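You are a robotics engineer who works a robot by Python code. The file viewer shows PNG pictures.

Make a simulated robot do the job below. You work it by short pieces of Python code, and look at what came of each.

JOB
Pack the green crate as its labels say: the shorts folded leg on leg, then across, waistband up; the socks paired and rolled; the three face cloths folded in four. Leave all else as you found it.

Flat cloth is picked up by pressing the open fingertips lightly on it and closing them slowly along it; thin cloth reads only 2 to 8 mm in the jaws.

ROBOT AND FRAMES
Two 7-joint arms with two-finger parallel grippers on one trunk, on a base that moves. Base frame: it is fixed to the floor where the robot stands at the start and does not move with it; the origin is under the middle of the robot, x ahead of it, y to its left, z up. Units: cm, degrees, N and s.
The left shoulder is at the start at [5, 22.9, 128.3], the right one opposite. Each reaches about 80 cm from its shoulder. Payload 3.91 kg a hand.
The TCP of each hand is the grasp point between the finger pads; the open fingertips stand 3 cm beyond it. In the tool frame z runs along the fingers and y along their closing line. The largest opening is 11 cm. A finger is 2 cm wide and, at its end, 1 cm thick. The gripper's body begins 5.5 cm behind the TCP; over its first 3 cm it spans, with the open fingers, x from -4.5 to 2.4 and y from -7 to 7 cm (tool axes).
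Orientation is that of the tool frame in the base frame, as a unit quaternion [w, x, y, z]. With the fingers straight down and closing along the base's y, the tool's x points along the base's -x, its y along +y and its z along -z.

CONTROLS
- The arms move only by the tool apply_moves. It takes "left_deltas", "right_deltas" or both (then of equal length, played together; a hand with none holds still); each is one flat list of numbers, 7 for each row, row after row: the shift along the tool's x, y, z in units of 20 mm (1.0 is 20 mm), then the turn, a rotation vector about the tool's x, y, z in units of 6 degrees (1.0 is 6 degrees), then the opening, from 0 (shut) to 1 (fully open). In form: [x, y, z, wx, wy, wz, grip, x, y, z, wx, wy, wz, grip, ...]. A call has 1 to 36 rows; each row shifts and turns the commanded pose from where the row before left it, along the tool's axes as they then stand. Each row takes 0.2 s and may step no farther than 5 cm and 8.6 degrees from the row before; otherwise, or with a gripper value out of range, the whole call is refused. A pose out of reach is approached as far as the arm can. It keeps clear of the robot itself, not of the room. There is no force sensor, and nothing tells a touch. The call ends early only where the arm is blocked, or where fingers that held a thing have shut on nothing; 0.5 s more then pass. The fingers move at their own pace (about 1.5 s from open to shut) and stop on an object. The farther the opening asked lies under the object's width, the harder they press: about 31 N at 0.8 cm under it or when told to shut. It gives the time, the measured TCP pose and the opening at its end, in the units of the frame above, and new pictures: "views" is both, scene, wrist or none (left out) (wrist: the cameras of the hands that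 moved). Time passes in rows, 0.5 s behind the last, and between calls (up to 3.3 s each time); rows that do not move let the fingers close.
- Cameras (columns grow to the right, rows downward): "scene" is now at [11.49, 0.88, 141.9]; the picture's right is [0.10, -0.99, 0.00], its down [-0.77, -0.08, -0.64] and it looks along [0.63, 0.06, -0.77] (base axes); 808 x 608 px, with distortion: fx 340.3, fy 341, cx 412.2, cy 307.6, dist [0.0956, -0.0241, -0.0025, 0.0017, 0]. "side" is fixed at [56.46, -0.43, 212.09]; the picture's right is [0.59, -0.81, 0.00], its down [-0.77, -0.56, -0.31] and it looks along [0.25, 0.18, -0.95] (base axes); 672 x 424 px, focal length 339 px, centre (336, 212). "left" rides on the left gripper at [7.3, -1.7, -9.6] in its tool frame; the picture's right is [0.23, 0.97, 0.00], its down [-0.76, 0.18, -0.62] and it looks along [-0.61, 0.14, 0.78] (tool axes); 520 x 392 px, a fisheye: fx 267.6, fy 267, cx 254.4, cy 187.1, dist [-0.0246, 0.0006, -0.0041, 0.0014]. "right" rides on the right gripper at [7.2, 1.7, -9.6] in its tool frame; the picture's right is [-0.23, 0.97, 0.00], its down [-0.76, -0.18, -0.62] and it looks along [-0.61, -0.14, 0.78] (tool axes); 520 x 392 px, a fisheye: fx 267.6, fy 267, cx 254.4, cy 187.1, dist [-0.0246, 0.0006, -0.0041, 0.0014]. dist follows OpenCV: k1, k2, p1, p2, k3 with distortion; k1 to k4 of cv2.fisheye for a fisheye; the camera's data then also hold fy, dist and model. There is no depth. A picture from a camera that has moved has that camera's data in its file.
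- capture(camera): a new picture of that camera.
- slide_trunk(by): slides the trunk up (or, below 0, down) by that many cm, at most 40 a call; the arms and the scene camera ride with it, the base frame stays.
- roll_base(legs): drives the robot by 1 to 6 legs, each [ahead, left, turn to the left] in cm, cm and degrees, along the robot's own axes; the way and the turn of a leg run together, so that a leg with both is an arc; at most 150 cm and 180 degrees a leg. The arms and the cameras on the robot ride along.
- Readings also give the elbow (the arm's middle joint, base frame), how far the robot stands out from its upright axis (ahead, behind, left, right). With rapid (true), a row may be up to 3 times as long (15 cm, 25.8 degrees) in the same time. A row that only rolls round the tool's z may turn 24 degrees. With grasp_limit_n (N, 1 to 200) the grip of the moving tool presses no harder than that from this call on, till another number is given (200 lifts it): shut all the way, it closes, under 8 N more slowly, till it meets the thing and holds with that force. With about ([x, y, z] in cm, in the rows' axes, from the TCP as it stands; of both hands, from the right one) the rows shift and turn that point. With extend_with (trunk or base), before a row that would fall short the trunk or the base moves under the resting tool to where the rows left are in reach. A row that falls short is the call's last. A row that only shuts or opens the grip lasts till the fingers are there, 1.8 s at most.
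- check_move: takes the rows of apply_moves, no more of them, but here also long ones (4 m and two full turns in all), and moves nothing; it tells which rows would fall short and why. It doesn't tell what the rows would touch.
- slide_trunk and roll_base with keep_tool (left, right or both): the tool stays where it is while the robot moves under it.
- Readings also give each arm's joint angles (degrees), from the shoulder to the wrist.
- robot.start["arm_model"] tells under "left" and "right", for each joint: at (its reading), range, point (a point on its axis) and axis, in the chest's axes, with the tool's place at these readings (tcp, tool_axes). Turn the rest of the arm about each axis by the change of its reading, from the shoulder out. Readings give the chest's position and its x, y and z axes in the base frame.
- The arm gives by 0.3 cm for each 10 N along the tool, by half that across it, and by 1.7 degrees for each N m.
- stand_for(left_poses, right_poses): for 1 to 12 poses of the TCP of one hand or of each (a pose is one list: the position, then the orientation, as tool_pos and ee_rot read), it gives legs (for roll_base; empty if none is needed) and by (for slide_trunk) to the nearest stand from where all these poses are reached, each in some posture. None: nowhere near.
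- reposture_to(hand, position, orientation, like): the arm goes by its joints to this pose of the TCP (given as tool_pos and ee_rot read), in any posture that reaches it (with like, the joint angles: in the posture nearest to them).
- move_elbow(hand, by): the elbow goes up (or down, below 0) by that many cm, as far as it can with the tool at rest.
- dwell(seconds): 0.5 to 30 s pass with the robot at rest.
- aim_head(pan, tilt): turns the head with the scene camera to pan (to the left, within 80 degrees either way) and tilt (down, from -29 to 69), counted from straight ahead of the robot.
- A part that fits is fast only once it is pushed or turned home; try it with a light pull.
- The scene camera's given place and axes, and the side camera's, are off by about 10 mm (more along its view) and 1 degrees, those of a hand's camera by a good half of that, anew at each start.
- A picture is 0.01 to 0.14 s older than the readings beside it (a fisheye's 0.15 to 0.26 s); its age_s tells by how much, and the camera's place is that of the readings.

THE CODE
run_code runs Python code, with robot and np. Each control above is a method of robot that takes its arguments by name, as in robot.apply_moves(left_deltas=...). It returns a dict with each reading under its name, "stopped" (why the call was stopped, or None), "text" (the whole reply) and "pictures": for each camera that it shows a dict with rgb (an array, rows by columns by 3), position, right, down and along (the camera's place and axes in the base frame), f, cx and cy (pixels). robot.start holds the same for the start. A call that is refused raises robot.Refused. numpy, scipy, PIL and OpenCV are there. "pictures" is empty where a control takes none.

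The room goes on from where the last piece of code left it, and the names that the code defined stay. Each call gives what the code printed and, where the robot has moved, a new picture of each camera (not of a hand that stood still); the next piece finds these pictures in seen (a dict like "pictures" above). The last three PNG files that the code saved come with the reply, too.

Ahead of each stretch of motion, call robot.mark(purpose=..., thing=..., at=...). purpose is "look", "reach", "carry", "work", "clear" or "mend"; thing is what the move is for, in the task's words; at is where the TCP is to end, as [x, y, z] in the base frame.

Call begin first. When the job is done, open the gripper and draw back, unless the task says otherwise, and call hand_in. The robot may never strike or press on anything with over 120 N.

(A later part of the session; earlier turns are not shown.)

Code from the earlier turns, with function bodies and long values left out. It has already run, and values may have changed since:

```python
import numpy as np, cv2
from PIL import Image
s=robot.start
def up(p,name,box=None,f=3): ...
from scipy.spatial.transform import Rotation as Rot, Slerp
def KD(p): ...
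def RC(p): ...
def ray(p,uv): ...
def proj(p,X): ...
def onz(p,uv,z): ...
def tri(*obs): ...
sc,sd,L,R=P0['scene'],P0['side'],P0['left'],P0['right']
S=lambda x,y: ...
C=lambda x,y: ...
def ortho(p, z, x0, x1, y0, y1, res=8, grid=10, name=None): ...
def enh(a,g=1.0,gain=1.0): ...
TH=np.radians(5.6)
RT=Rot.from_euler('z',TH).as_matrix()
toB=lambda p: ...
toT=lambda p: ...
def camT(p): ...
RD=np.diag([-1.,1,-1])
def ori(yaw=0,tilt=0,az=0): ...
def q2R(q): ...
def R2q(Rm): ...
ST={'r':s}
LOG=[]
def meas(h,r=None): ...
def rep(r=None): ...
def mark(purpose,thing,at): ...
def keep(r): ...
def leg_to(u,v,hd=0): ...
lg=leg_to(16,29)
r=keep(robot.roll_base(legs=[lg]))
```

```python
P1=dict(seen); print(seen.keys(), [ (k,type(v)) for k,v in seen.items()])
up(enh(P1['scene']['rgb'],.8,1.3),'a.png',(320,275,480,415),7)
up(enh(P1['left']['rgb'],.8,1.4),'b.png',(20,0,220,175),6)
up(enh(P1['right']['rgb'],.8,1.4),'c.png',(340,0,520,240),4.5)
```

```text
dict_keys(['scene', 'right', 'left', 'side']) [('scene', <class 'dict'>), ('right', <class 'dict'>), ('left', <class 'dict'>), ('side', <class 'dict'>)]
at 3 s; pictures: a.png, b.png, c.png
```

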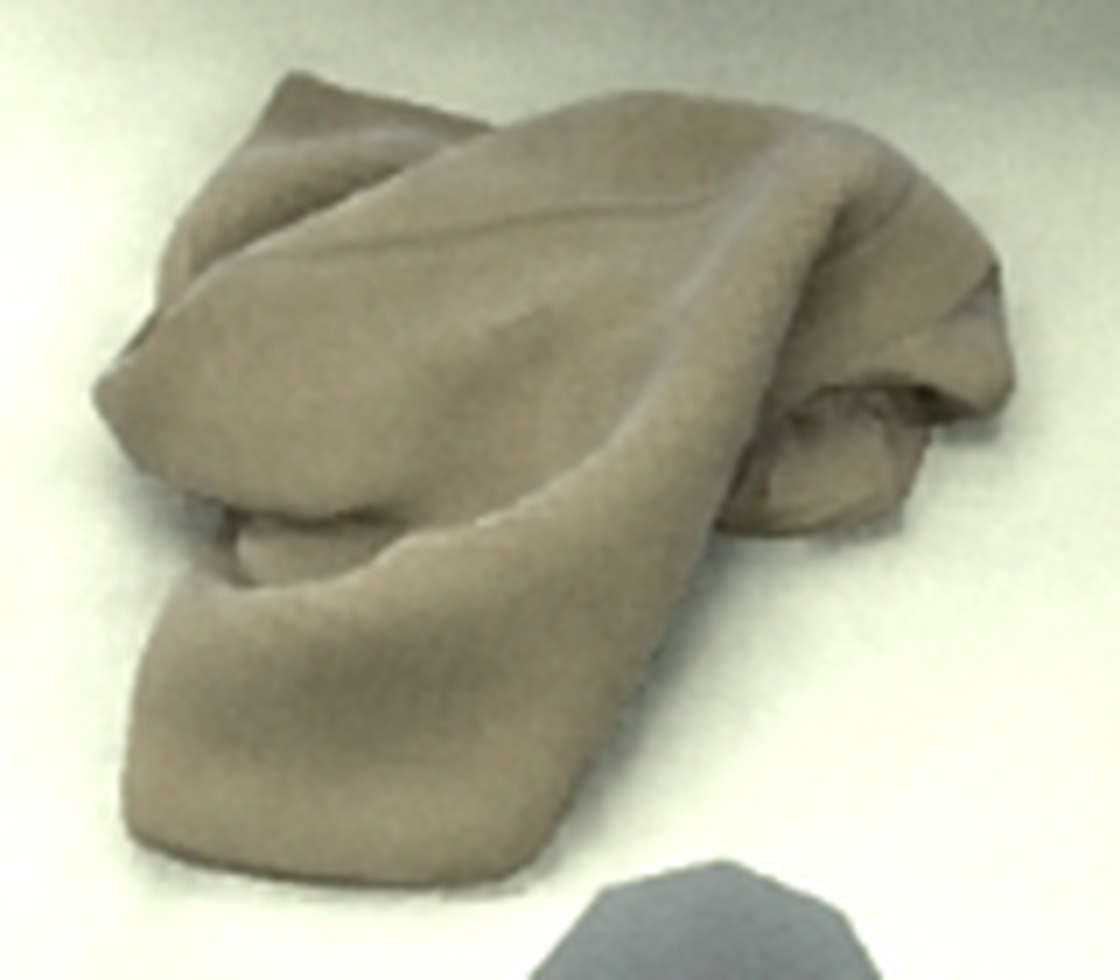

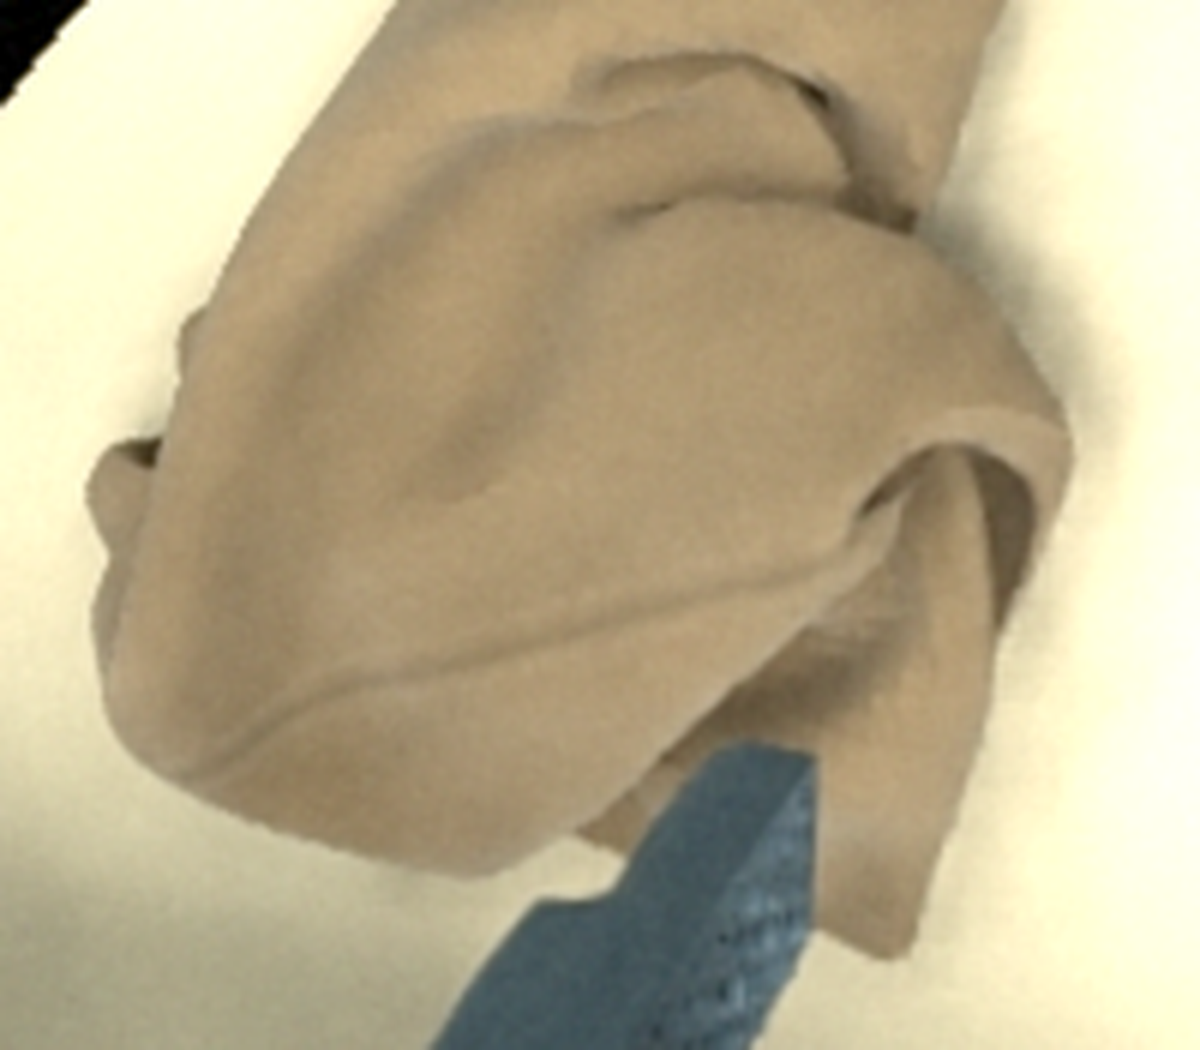

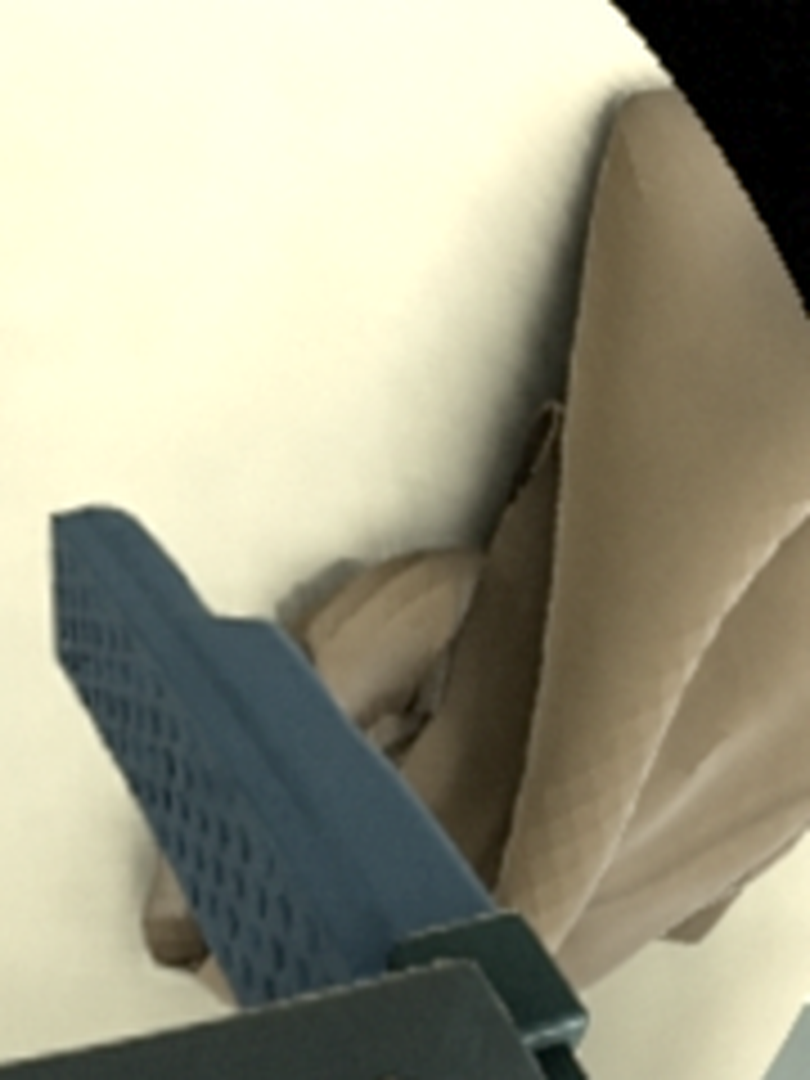

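```python
def tiles(items,name,h=14,f=8,cols=6):
    ims=[]
    for lab,p,uv in items:
        a=p['rgb']; u,v=uv
        M=np.array([[1/f,0,u-h+.5/f],[0,1/f,v-h+.5/f]])
        t=cv2.warpAffine(enh(a,.75,1.1),M,(2*h*f,2*h*f),flags=cv2.INTER_CUBIC|cv2.WARP_INVERSE_MAP)
        c=h*f; cv2.circle(t,(c,c),2,(255,0,0),-1); cv2.putText(t,lab,(2,14),0,.5,(255,0,255),1,cv2.LINE_AA); ims.append(t)
    while len(ims)%cols: ims.append(np.zeros_like(ims[0]))
    Image.fromarray(np.vstack([np.hstack(ims[i:i+cols]) for i in range(0,len(ims),cols)])).save(name)
PICS={'sc0':sc,'sd':sd,'L0':L,'R0':R,'sc1':P1['scene'],'L1':P1['left'],'R1':P1['right']}
OBS={
'tFL':{'sc0':C(213,717),'sd':S(71,739),'L0':(469,102),'sc1':(249,417)},
'tFR':{'sd':S(721,1152),'R0':(163,186)},
's1a':{'sc0':C(866,680),'sd':S(515,986),'L0':(71,65),'R0':(427,148),'sc1':(617,429),'R1':(81,78)},
's1b':{'sc0':C(831,659),'sd':S(499,952),'L0':(91,79),'R0':(449,159),'sc1':(589,410),'R1':(118,86)},
's2a':{'sd':S(612,1048),'R0':(312,178),'L0':(17,73),'R1':(13,122)},
's2b':{'sc0':C(956,658),'sd':S(598,1012),'R0':(348,188),'L0':(32,85),'R1':(35,129)},
's2c':{'sc0':C(950,460),'sc1':(633,278)},
's2d':{'sc0':C(997,448),'sc1':(660,274)},
'shFL':{'sc0':C(46,117),'sd':S(79,401),'sc1':(222,94)},
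'cFRt':{'sc0':C(1283,5),'sd':S(1003,892)},
'cFLt':{'sc0':C(507,15),'sd':S(392,551),'sc1':(497,47)},
'cFLb':{'sc0':C(538,130),'sd':S(402,581),'sc1':(489,108)},
'shc':{'sc0':(180+388/7-.4,225+147/7-.4),'sd':(210+52.3-.45,185+10-.45),'L0':(210+747/5.5-.4,75+892/5.5-.4),'sc1':(320+293/7-.4,275+70/7-.4),'L1':(20+908/6-.4,958/6-.4)},
}
it=[(n+' '+k,PICS[k],uv) for n,o in OBS.items() for k,uv in o.items()]
print(len(it)); tiles(it[:24],'a.png'); tiles(it[24:],'b.png')
```

```text
47
at 3 s; pictures: a.png, b.png
```

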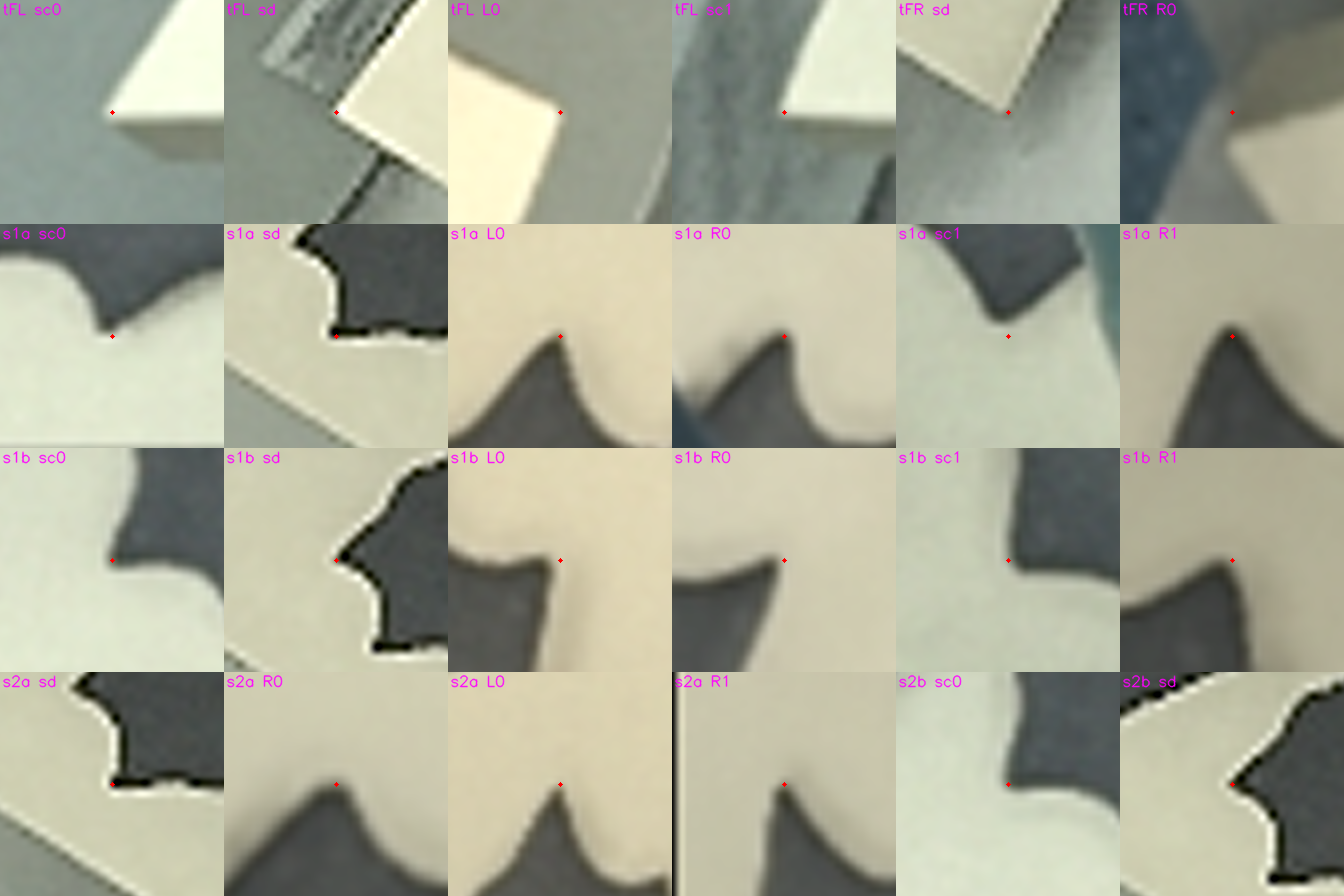

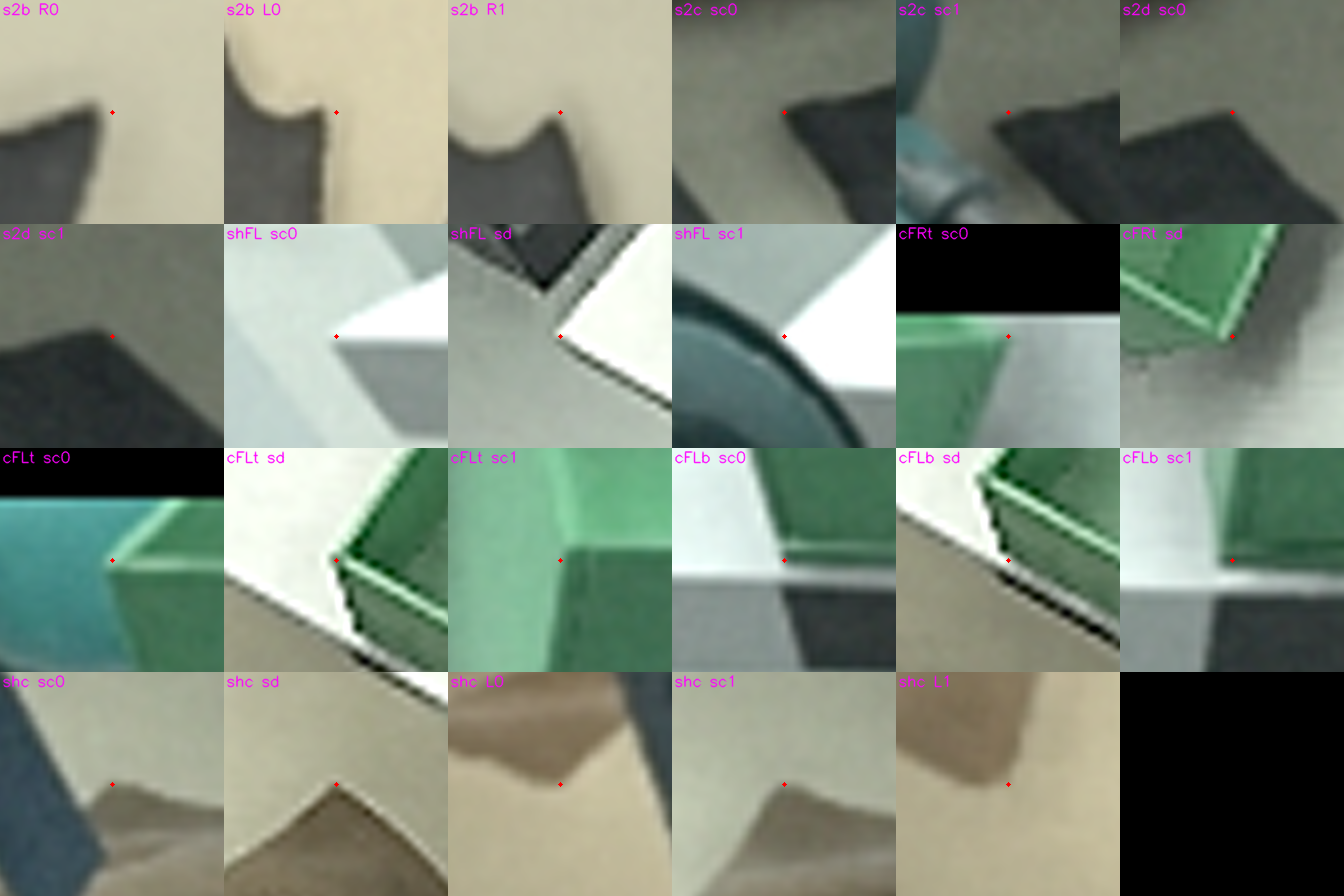

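```python
cor=[(-3,8),(0,0),(0,0),(-2,4),(0,3),(-6,30),(-8,-3),(-5,0),(-2,-3),(2,-7),(-6,-12),(0,-13),(-2,5),(-1,0),(-8,-3),(-6,-2),(4,11),(-2,0),(-2,2),(0,-3),(-2,2),(-3,0),(-4,2),(-3,0),(-13,-10),(-12,-6),(-5,2),(-2,0),(-15,10),(0,0),(-10,-7),(-4,3),(-2,2),(0,0),(-4,2),(-8,3),(-4,9),(-5,-5),(5,-12),(2,6),(0,4),(-12,6),(3,-3),(0,0),(-10,0),(-2,0),(-6,0)]
i=0
for n,o in OBS.items():
    for k in o:
        o[k]=(o[k][0]+cor[i][0]/8,o[k][1]+cor[i][1]/8); i+=1
CAMOF={'sc':'scene','sd':'side','L':'left','R':'right'}
camname=lambda k: CAMOF[k.rstrip('0123456789')]
def fix(p,x):
    q=dict(p); Rc=RC(p); q['position']=p['position']+Rc@x[:3]; Rn=Rc@Rot.from_rotvec(np.radians(x[3:6])).as_matrix()
    q['right'],q['down'],q['along']=Rn[:,0],Rn[:,1],Rn[:,2]; return q
from scipy.optimize import least_squares
KNOWN=[]  # (pic key, point in table frame, uv, sigma px)
def ba(verbose=True):
    names=list(OBS); cams=['scene','side','left','right']; PT={k:camT(p) for k,p in PICS.items()}
    hp=[k for k in PICS if k!='sd']
    X0=[tri(*[(PT[k],uv) for k,uv in OBS[n].items()])[0] for n in names]
    x0=np.r_[np.zeros(24),np.zeros(6*len(hp)),np.ravel(X0),79.7]
    def unpack(x):
        c={n:x[6*i:6*i+6] for i,n in enumerate(cams)}; e={k:x[24+6*i:30+6*i] for i,k in enumerate(hp)}; e['sd']=np.zeros(6)
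        X=dict(zip(names,x[24+6*len(hp):-1].reshape(-1,3))); return c,e,X,x[-1]
    def res(x):
        c,e,X,zt=unpack(x); out=[]
        F={k:fix(p,c[camname(k)]+e[k]) for k,p in PT.items()}
        for n in names:
            for k,uv in OBS[n].items(): out+=list((proj(F[k],X[n])[0]-uv)/.6)
        for k,Xk,uv,sg in KNOWN: out+=list((proj(F[k],Xk)[0]-uv)/sg)
        for n in cams:
            sg=(.7,.7) if n in('scene','side') else (.4,.4)
            out+=list(c[n][:3]/sg[0])+list(c[n][3:]/sg[1])
        for k in hp:
            sg=(.1,.1) if k.startswith('sc') else (.2,.25)
            out+=list(e[k][:3]/sg[0])+list(e[k][3:]/sg[1])
        for n in names:
            if n[0]=='t': out.append((X[n][2]-zt)/.05)
            if n[:2] in('s1','s2'): out.append((X[n][2]-zt-.3)/.1)
        if ZT_MEAS is not None: out.append((zt-ZT_MEAS)/.15)
        return np.array(out)
    so=least_squares(res,x0,loss='soft_l1'); c,e,X,zt=unpack(so.x)
    if verbose:
        print('cost',so.cost,'zt',zt); 
        for n in cams: print(n,c[n])
        for n in names: print(n,X[n])
    return c,X,zt
ZT_MEAS=None
CAL,XP,ZT=ba()
def cam(name,p=None): return fix(camT(p or seen[name]),CAL[name])
# overlay fingertips
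for nm in ('scene',):
    p=cam(nm); im=cv2.resize(p['rgb'],None,fx=3,fy=3,interpolation=cv2.INTER_CUBIC)
    for h in('left','right'):
        P,Rm=meas(h)
        for sy in(-1,1):
            for pt in[(1,5.5,3),(-1,5.5,3),(1,6.5,3),(-1,6.5,3)]:
                u=proj(p,P+Rm@(np.array(pt)*[1,sy,1]))[0]; cv2.circle(im,(int(u[0]*3+1),int(u[1]*3+1)),1,(255,0,0),-1)
    Image.fromarray(im[600:1150,550:1850]).save('a.png')
ims=[]
for h in('left','right'):
    p=cam(h); im=cv2.resize(p['rgb'],None,fx=3,fy=3,interpolation=cv2.INTER_CUBIC); P,Rm=meas(h)
    for sy in(-1,1):
        for pt in[(1,5.5,3),(-1,5.5,3),(1,6.5,3),(-1,6.5,3),(1,5.5,0),(-1,5.5,0)]:
            u=proj(p,P+Rm@(np.array(pt)*[1,sy,1]))[0]; cv2.circle(im,(int(u[0]*3+1),int(u[1]*3+1)),2,(255,0,0),-1)
    ims.append(im[300:800,200:1400])
Image.fromarray(np.vstack(ims)).save('b.png')
```

```text
cost 19.59357199009196 zt 80.28127308946215
scene [ 0.87  0.05 -0.84  0.06  0.32  0.55]
side [ 0.32 -0.23  0.06 -0.11 -0.16 -0.13]
left [-0.06 -0.35 -0.06 -0.08 -0.16  0.2 ]
right [ 0.83  0.09  0.09 -0.13  0.25 -0.16]
tFL [49.22 60.51 80.28]
tFR [ 49.7  -35.98  80.28]
s1a [52.99 -5.54 80.6 ]
s1b [55.58 -1.93 80.56]
s2a [ 53.08 -19.52  80.6 ]
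s2b [ 55.6  -15.91  80.57]
s2c [ 90.68 -19.5   80.59]
s2d [ 93.28 -26.54  80.57]
shFL [ 79.09  59.89 122.73]
cFRt [ 80.11 -35.39 128.99]
cFLt [ 80.05  22.36 128.98]
cFLb [ 79.89  22.29 122.17]
shc [83.34 45.84 81.13]
at 3 s; pictures: a.png, b.png
```

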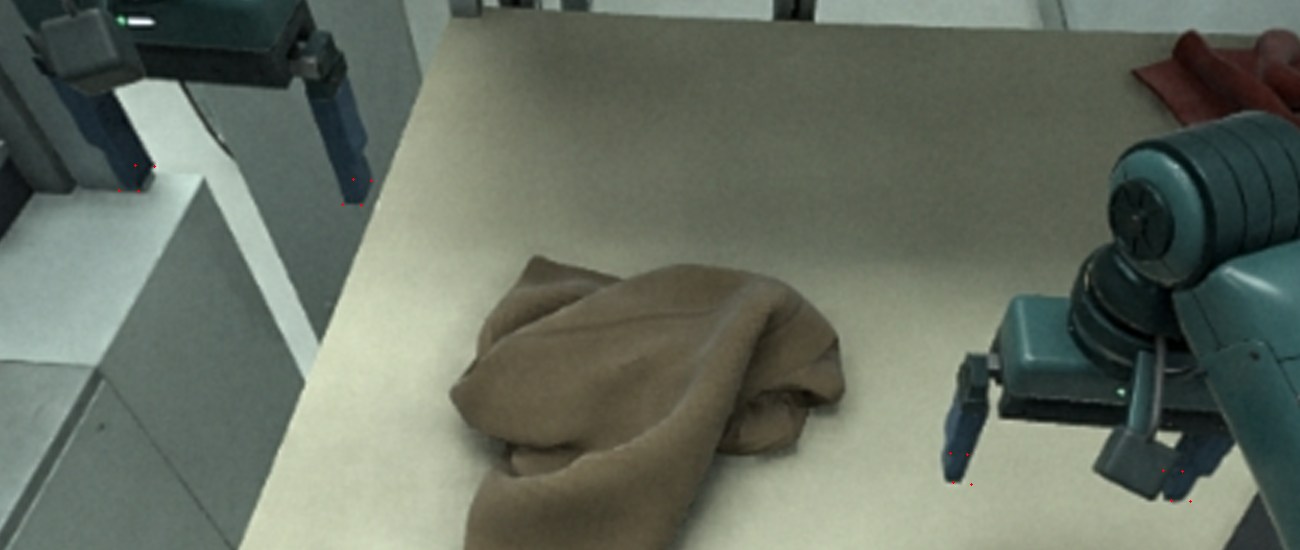

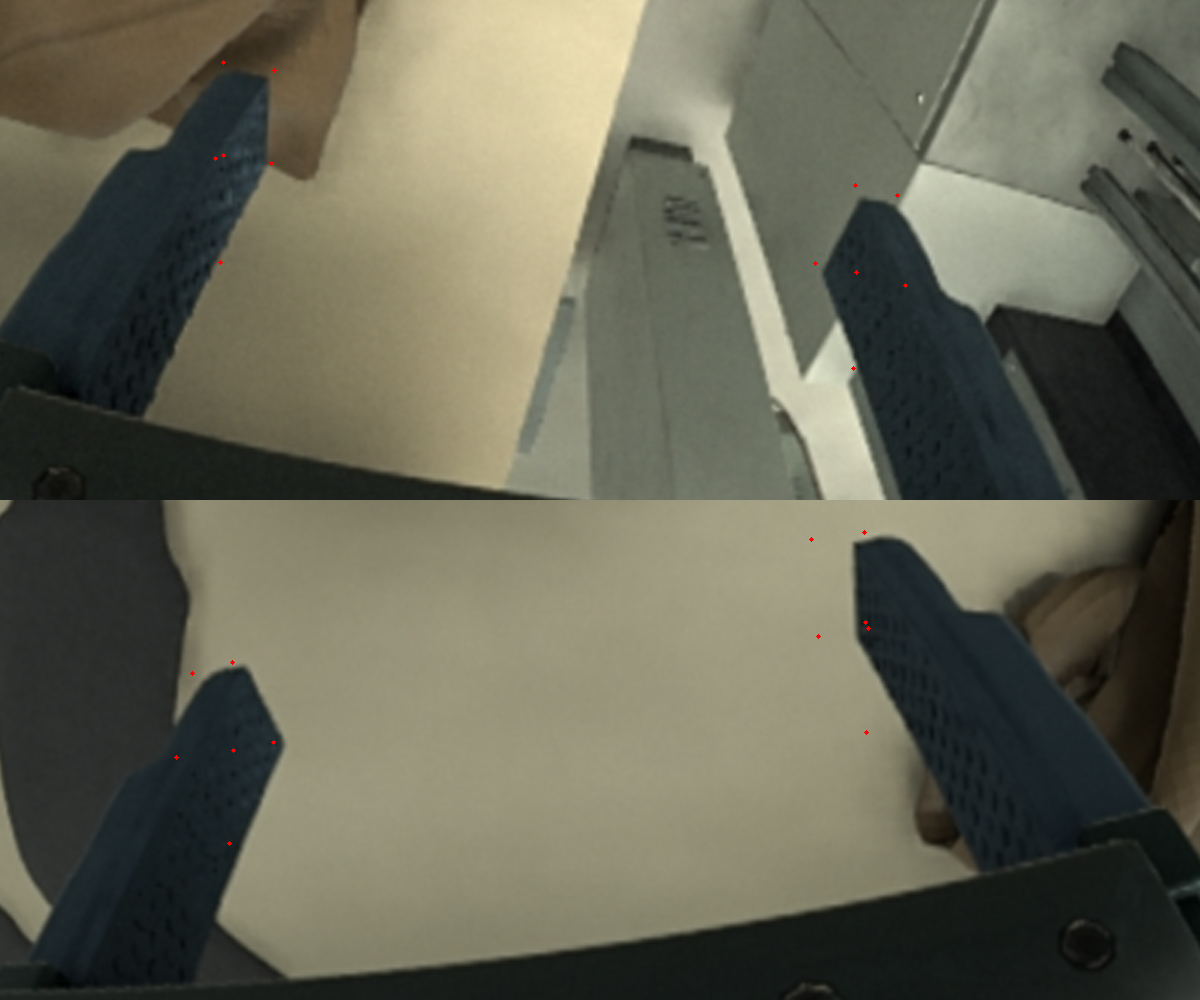

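```python
r1=ST['r']
def tp(h,pt,r): P,Rm=meas(h,r); return P+Rm@np.array(pt,float)
px=lambda x,y,ox,oy:np.array([(x+ox-1)/3,(y+oy-1)/3])
KNOWN=[]
for k,r_ in(('L0',s),('L1',r1)):
    for pt,uv in [((.93,-5.5,3),(268,78)),((-.93,-5.5,3),(267,165)),((.93,5.5,3),(862,200)),((-.93,5.5,3),(823,271))]: KNOWN.append((k,tp('left',pt,r_),px(*uv,200,300),2))
for k,r_ in(('R0',s),('R1',r1)):
    for pt,uv in [((.93,-5.5,3),(244,166)),((-.93,-5.5,3),(284,243)),((.93,5.5,3),(853,43)),((-.93,5.5,3),(857,137))]: KNOWN.append((k,tp('right',pt,r_),px(*uv,200,300),2))
for h,pt,uv in[('left',(1,6,3),(130,190)),('left',(1,-6,3),(354,203)),('right',(1,6,3),(952,482)),('right',(1,-6,3),(1176,501))]: KNOWN.append(('sc1',tp(h,pt,r1),px(*uv,550,600),1.5))
CAL,XP,ZT=ba()
AM=s['arm_model']
def fk(h,q):
    m=AM[h]; Rm=np.eye(3); t=np.zeros(3); pts=[]
    for i in range(7):
        p=np.array(m['point'][i]); a=np.array(m['axis'][i]); pts.append(Rm@p+t)
        Ri=Rot.from_rotvec(a/np.linalg.norm(a)*np.radians(q[i]-m['at'][i])).as_matrix()
        t=Rm@(p-Ri@p)+t; Rm=Rm@Ri
    return Rm@np.array(m['tcp'])+t, Rm@np.array(m['tool_axes']).T, np.array(pts)
for h in('left','right'):
    p,Rm,pts=fk(h,[0,0,0,0,0,0,0]); print(p,pts)
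pp=[cam('scene'),cam('side'),cam('left')]
ortho(cam('side'),82,45,95,10,65,18,5,name='a.png'); ortho(cam('left'),82,45,95,10,65,18,5,name='b.png');ortho(cam('scene'),82,45,95,10,65,18,5,name='c.png')
```

```text
cost 27.481976828987833 zt 79.73652679124538
scene [ 1.29  0.1  -0.95 -0.    0.24  0.45]
side [ 0.66 -0.14 -0.27 -0.06 -0.13 -0.25]
left [-0.03 -0.48  0.2  -0.03 -0.28  0.03]
right [ 0.26 -0.1   0.7  -0.38  0.37 -0.12]
tFL [49.25 60.55 79.73]
tFR [ 49.89 -36.55  79.73]
s1a [53.18 -6.07 80.07]
s1b [55.77 -2.44 80.03]
s2a [ 53.28 -20.08  80.04]
s2b [ 55.81 -16.46  80.03]
s2c [ 91.19 -20.04  80.05]
s2d [ 93.83 -27.13  80.03]
shFL [ 79.2   59.79 122.63]
cFRt [ 80.39 -35.93 128.94]
cFLt [ 80.24  22.11 128.89]
cFLb [ 80.1   22.04 122.03]
shc [83.58 45.8  80.58]
[  5.01  22.91 -80.  ] [[  5.    16.46   0.  ]
 [  5.    22.9    0.  ]
 [  5.    22.9   -9.3 ]
 [  7.    22.91 -31.  ]
 [  5.01  22.9  -40.6 ]
 [  5.01  22.9  -61.  ]
 [  5.01  22.91 -66.5 ]]
[  4.98 -22.9  -80.01] [[  5.   -16.46   0.  ]
 [  5.   -22.9    0.  ]
 [  5.   -22.9   -9.3 ]
 [  7.   -22.9  -31.  ]
 [  4.99 -22.9  -40.6 ]
 [  4.99 -22.9  -61.01]
 [  4.99 -22.9  -66.51]]
at 3 s; pictures: a.png, b.png, c.png
```

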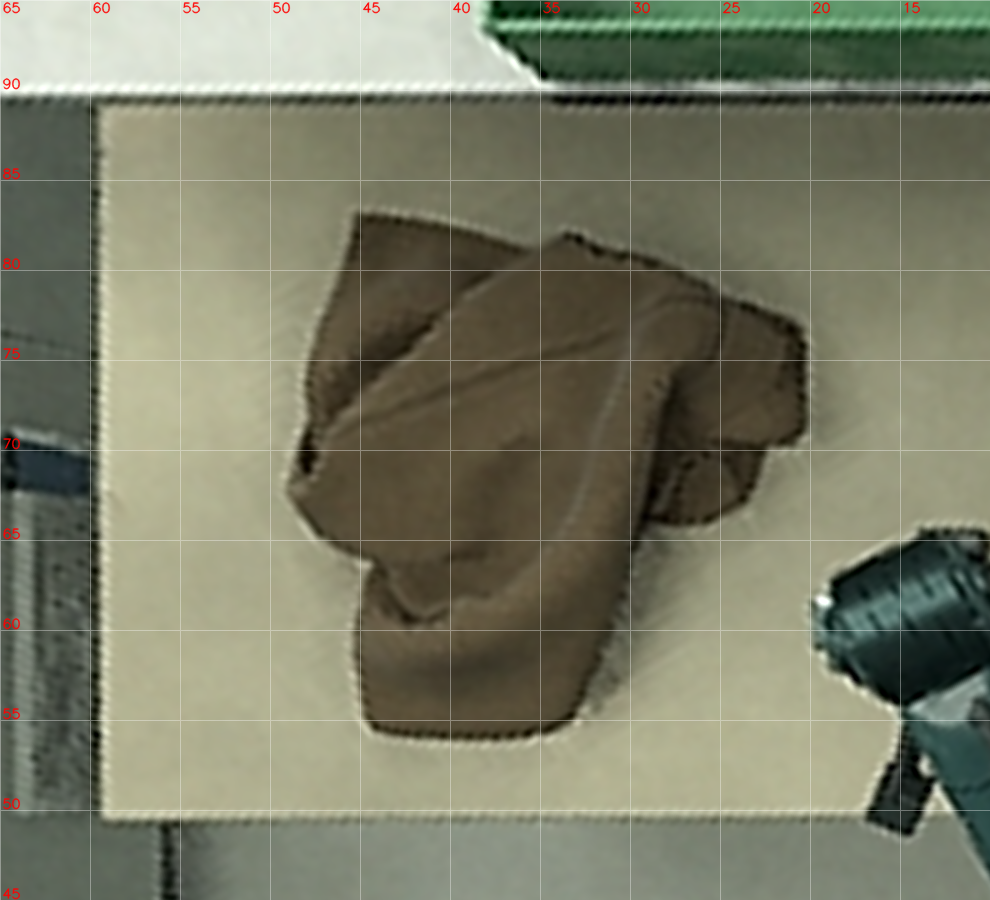

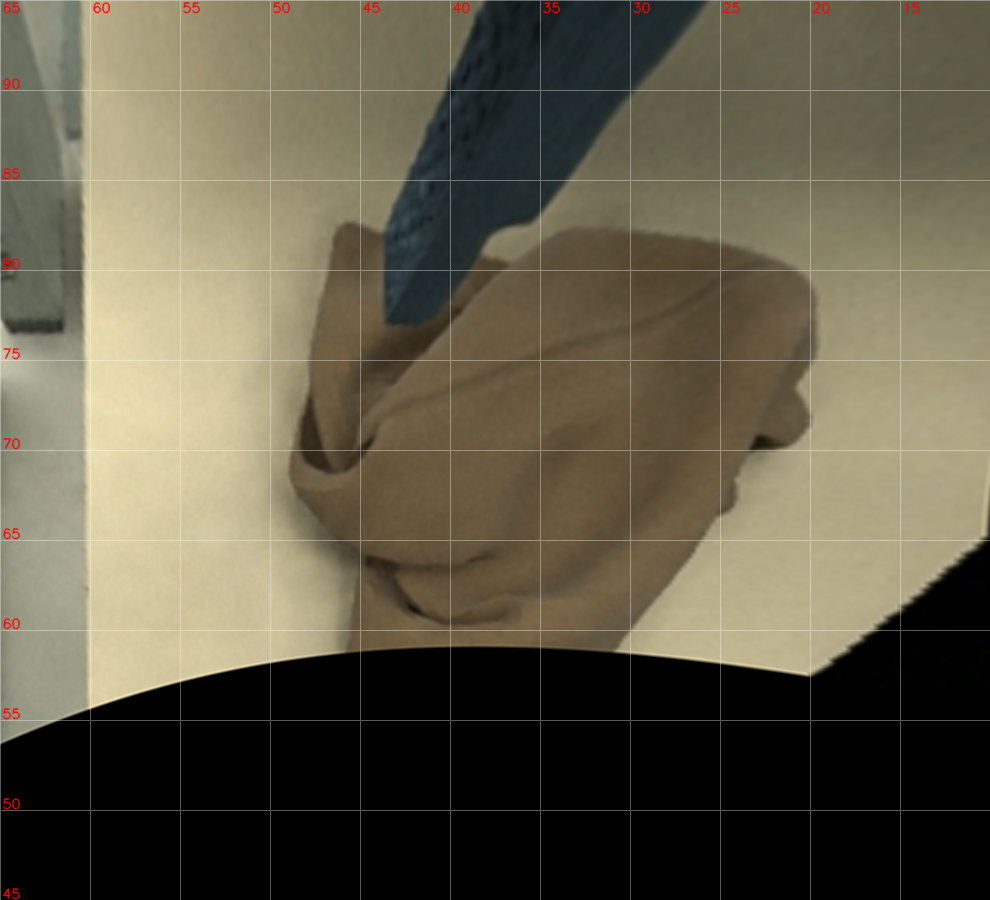

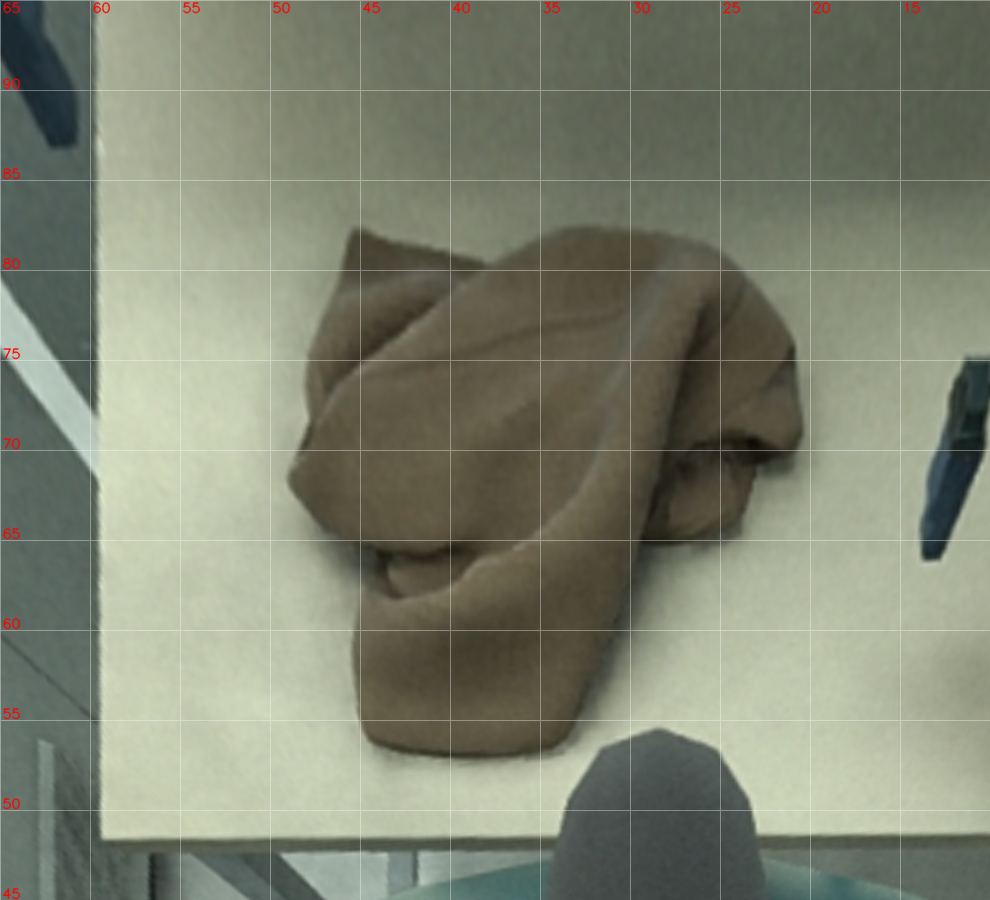

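```python
CMD={h:[*meas(h),1.0] for h in('left','right')}
def sync(h=None):
    for k in([h] if h else CMD): CMD[k][0],CMD[k][1]=meas(k)
def ang(A,B): return np.degrees(Rot.from_matrix(A.T@B).magnitude())
def plan(L=None,R=None,speed=3.5,rot=7.,ns=None,smooth=0):
    W={h:w for h,w in(('left',L),('right',R)) if w is not None}; m=max(len(w) for w in W.values())
    full={}
    for h,w in W.items():
        cur=list(CMD[h]); f=[cur]
        for i in range(m):
            x=list(w[i]) if i<len(w) and w[i] is not None else []
            x+= [None]*(3-len(x))
            cur=[np.array(x[0],float) if x[0] is not None else cur[0], x[1] if x[1] is not None else cur[1], x[2] if x[2] is not None else cur[2]]; f.append(cur)
        full[h]=f
    T={h:[f[0]] for h,f in full.items()}
    for i in range(m):
        sp=speed[i] if isinstance(speed,(list,tuple)) else speed
        n=max(max(np.linalg.norm(f[i+1][0]-f[i][0])/sp,ang(f[i][1],f[i+1][1])/rot) for f in full.values())
        n=max(1,int(np.ceil(n-1e-6)))
        if ns and i<len(ns) and ns[i]: n=max(n,ns[i])
        for h,f in full.items():
            a,b=f[i],f[i+1]; rv=Rot.from_matrix(a[1].T@b[1]).as_rotvec()
            for k in range(1,n+1):
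                t=k/n; T[h].append([a[0]+(b[0]-a[0])*t,a[1]@Rot.from_rotvec(rv*t).as_matrix(),a[2]+(b[2]-a[2])*t])
    for _ in range(smooth):
        for h,t in T.items():
            P=np.array([x[0] for x in t]); P[1:-1]=(P[:-2]+2*P[1:-1]+P[2:])/4
            for x,p in zip(t,P): x[0]=p
    return T
def rows(t):
    out=[]
    for a,b in zip(t[:-1],t[1:]):
        out.append([*(a[1].T@(b[0]-a[0])/2),*(np.degrees(Rot.from_matrix(a[1].T@b[1]).as_rotvec())/6),float(np.clip(b[2],0,1))])
    return np.array(out)
def play(T,views='none',**kw):
    n=len(next(iter(T.values())))-1; i=0
    while i<n:
        j=min(n,i+36)
        r=keep(robot.apply_moves(**{h+'_deltas':[float(x) for x in rows(t[i:j+1]).ravel()] for h,t in T.items()},views=views,**kw))
        for h,t in T.items(): CMD[h]=list(t[j])
        err={h:np.linalg.norm(meas(h)[0]-CMD[h][0]) for h in T}
        if r['stopped'] or max(err.values())>1.2:
            print('!!',r['stopped'],err,'\n',r['text'][:600]); 
            for h in T: sync(h)
            raise RuntimeError('move fell short')
        i=j
    return r
def go(L=None,R=None,speed=3.5,rot=7.,ns=None,smooth=0,**kw): return play(plan(L,R,speed,rot,ns,smooth),**kw)
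def chk(L=None,R=None,full=False):
    T=plan(L,R,speed=8,rot=20)
    r=robot.check_move(**{h+'_deltas':[float(x) for x in rows(t).ravel()] for h,t in T.items()})
    print(r['text'][:900]); return r
def tipat(p,Rm): return np.array(p,float)-3*Rm[:,2]
Rm=ori(0,0)
chk(R=[([66,21,95],Rm)])
chk(R=[([66,21,95],Rm),([72,23,86],ori(45))])
```

```text
every row is in reach
every row is in reach
at 3 s; pictures: scene, side
```

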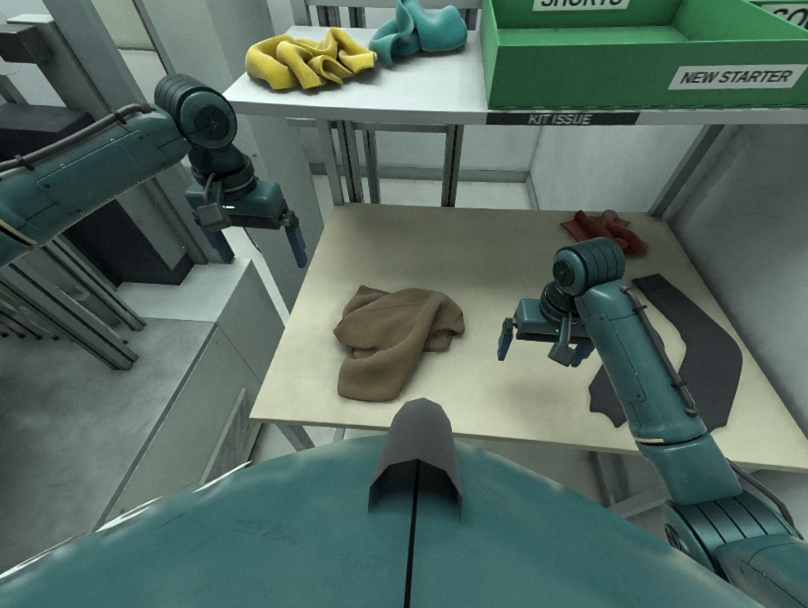

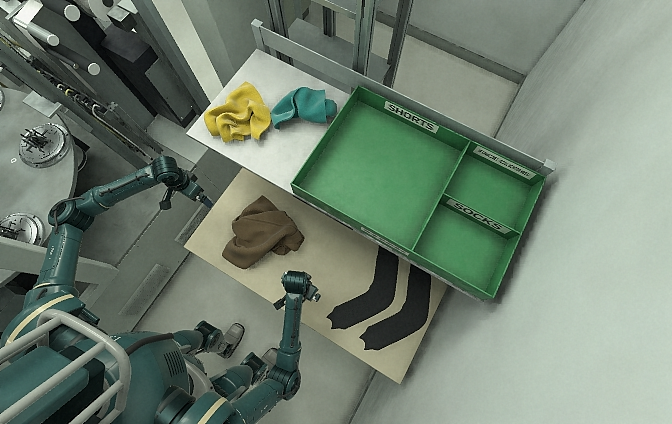

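```python
mark('reach','shorts',[68,22,94])
r=go(R=[([68,22,94],ori(35),1.0)],views='wrist'); rep()
def show(p,name,box=None,f=2.4,flip=False,g=.8,gain=1.3):
    a=enh(p['rgb'],g,gain); im=Image.fromarray(a)
    if box: im=im.crop(box)
    im=im.resize((int(im.width*f),int(im.height*f)),Image.BICUBIC)
    if flip: im=im.rotate(180)
    im.save(name)
show(r['pictures']['right'],'a.png',(100,0,500,280),3.2)
```

```text
left tcp [ 66.31  55.93 106.61] tip [ 66.31  55.93 103.61] z [-0.  0. -1.] y [-0.  1.  0.] open 10.99 elb [ 42.  73. 121.] q [  68.   47.  -63.   90.   75. -100.   38.]
right tcp [67.99 22.11 93.99] tip [68.   22.09 90.99] z [ 0.   -0.01 -1.  ] y [-0.58  0.82 -0.01] open 10.99 elb [ 43.   6. 107.] q [  44.    1.  -37.   69.   26. -105.   -1.]
t 4.9 chest [ 15.6  28.5 128.3] head -0.3 out [58.0, 30.0, 52.0, 30.0]
at 5 s; pictures: scene, right, side, a.png
```

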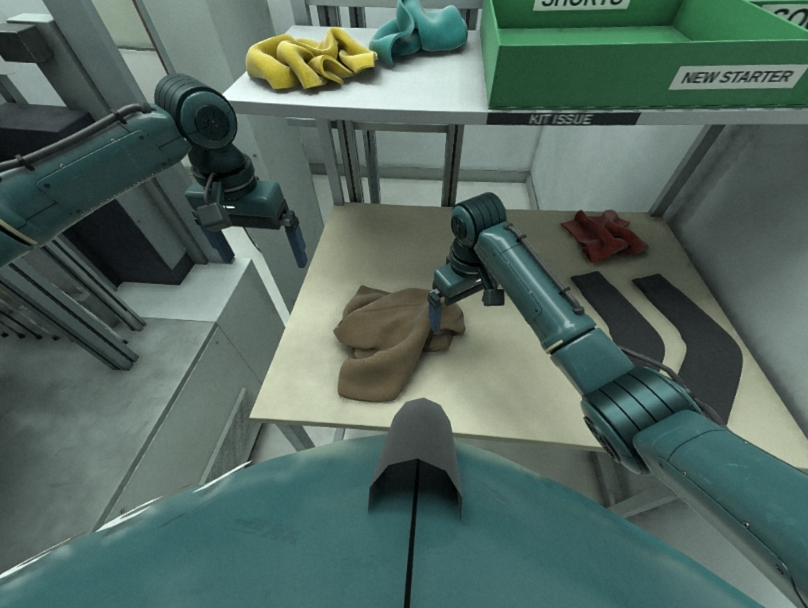

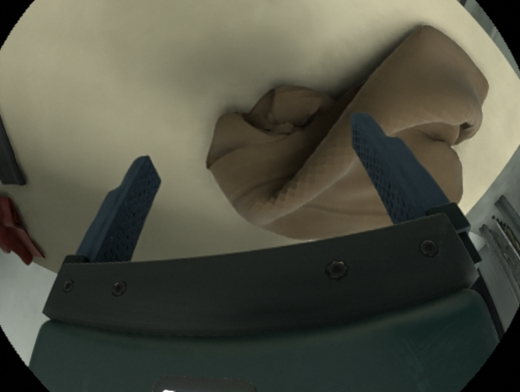

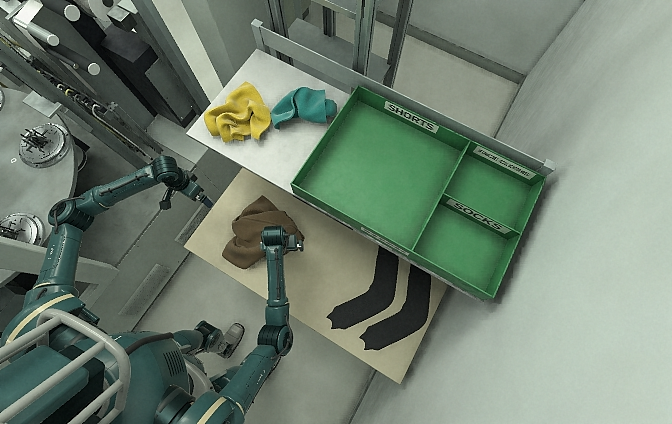

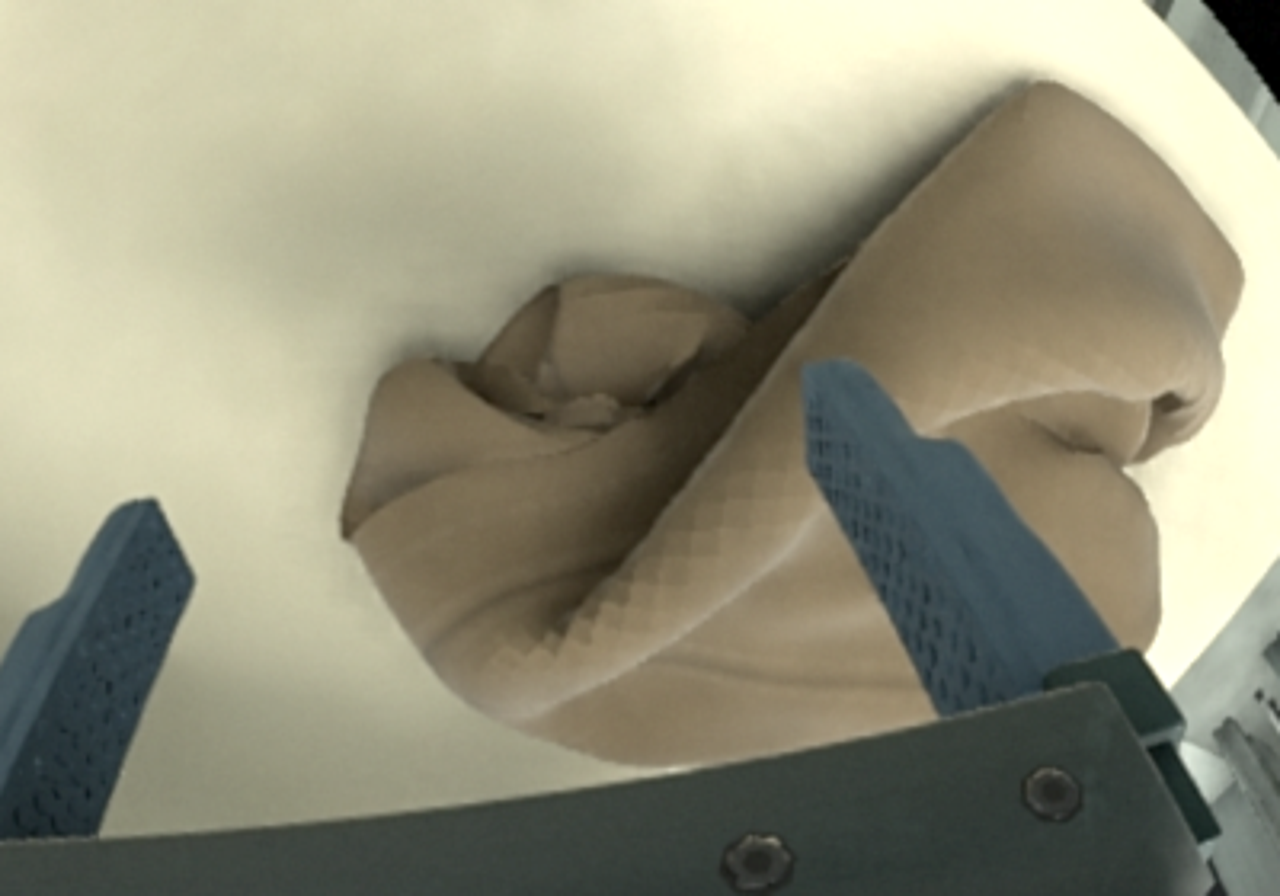

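```python
mark('reach','shorts',[81,43.5,83])
r=keep(robot.slide_trunk(by=-10,keep_tool='both')); rep()
r=keep(robot.roll_base(legs=[leg_to(22,29)],keep_tool='both')); rep(); sync()
chk(L=[([68,50,92],ori(-20)),([80,44,89],ori(-45)),([81,43.5,83],ori(-45))])
```

```text
left tcp [ 66.31  56.   106.65] tip [ 66.31  56.   103.65] z [-0.  0. -1.] y [-0.  1.  0.] open 10.99 elb [ 44.  72. 115.] q [  79.   46.  -60.   89.   81. -112.   40.]
right tcp [68.08 22.11 94.  ] tip [68.09 22.1  91.  ] z [ 0. -0. -1.] y [-0.58  0.82 -0.  ] open 10.99 elb [ 47.   4. 102.] q [  55.    4.  -41.   76.   39. -115.    7.]
t 6.8 chest [ 15.6  28.5 118.3] head -0.3 out [58.0, 30.0, 51.0, 31.0]
left tcp [ 66.22  55.9  106.61] tip [ 66.21  55.92 103.61] z [-0.  0. -1.] y [-0.  1.  0.] open 10.99 elb [ 47.  76. 114.] q [  75.   53.  -57.  105.   86. -113.   50.]
right tcp [67.95 22.02 93.98] tip [67.95 22.02 90.98] z [-0. -0. -1.] y [-0.57  0.82 -0.  ] open 10.99 elb [ 52.  -1. 101.] q [  54.   15.  -51.   94.   53. -115.   23.]
t 8.9 chest [ 21.9  29.  118.3] head 0.1 out [51.0, 30.0, 54.0, 36.0]
every row is in reach
at 9 s; pictures: scene, side
```

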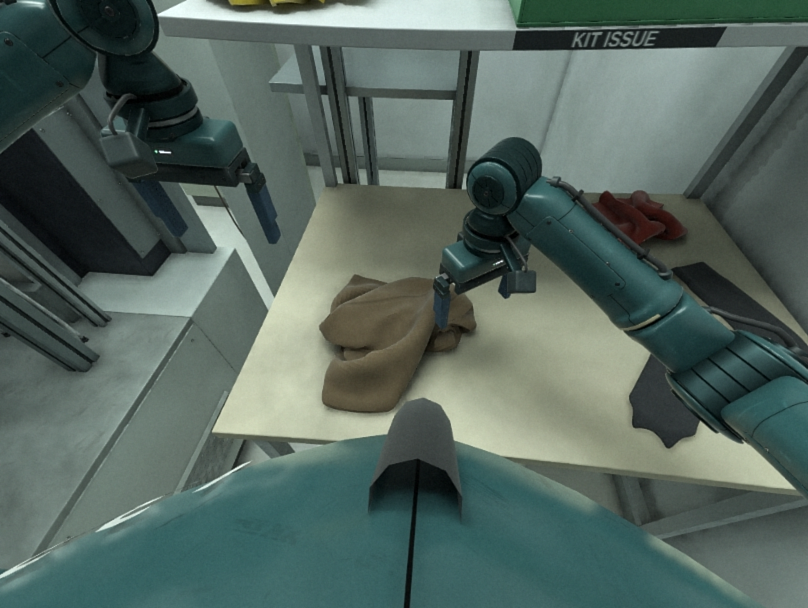

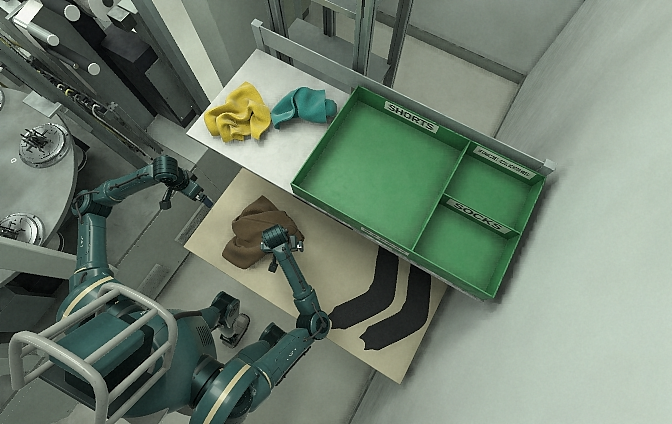

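```python
mark('reach','shorts',[81,43.8,83])
r=go(L=[([68,51,93],ori(-20),.7),([80.8,44,88],ori(-40),.55)],smooth=2,views='wrist'); rep()
def finger_pts(h,P,Rm,op):
    return [[P+Rm@np.array([x,sy*(op/2+y),3]) for x,y in((1,0),(-1,0),(-1,1),(1,1))] for sy in(-1,1)]
def handview(h,name='a.png',z=None,f=2.4,box=(60,0,460,280),pts=(),flip=False,p=None):
    p=cam(h,p or robot.capture(camera=h)['pictures'][h]); P,Rm=meas(h); op=ST['r'][h+'_opening']
    im=cv2.resize(enh(p['rgb'],.8,1.25),None,fx=f,fy=f,interpolation=cv2.INTER_CUBIC)
    if z is not None:
        Pz=P+Rm[:,2]*((z-(P+3*Rm[:,2])[2])/Rm[2,2])
        for q in finger_pts(h,Pz,Rm,op): cv2.polylines(im,[np.int32((proj(p,q)+.5)*f)],True,(255,0,0),1,cv2.LINE_AA)
    for X in pts: cv2.circle(im,tuple(np.int32((proj(p,X)[0]+.5)*f)),3,(0,255,0),-1)
    im=im[int(box[1]*f):int(box[3]*f),int(box[0]*f):int(box[2]*f)]
    Image.fromarray(im[::-1,::-1] if flip else im).save(name); return p
p=handview('left',z=80.3,f=3,pts=[XP['shc']],p=r['pictures']['left'])
```

```text
left tcp [80.84 44.04 88.08] tip [80.83 44.03 85.08] z [-0. -0. -1.] y [ 0.64  0.77 -0.  ] open 6.09 elb [ 56.  60. 109.] q [ 71.  19. -75.  56.  71. -87.  -4.]
right tcp [67.99 22.05 93.99] tip [67.99 22.05 90.99] z [ 0. -0. -1.] y [-0.57  0.82 -0.  ] open 10.99 elb [ 52.  -1. 101.] q [  54.   15.  -51.   94.   53. -115.   23.]
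t 11.3 chest [ 21.9  29.  118.3] head 0.1 out [64.0, 30.0, 38.0, 36.0]
at 11 s; pictures: scene, left, side, a.png
```

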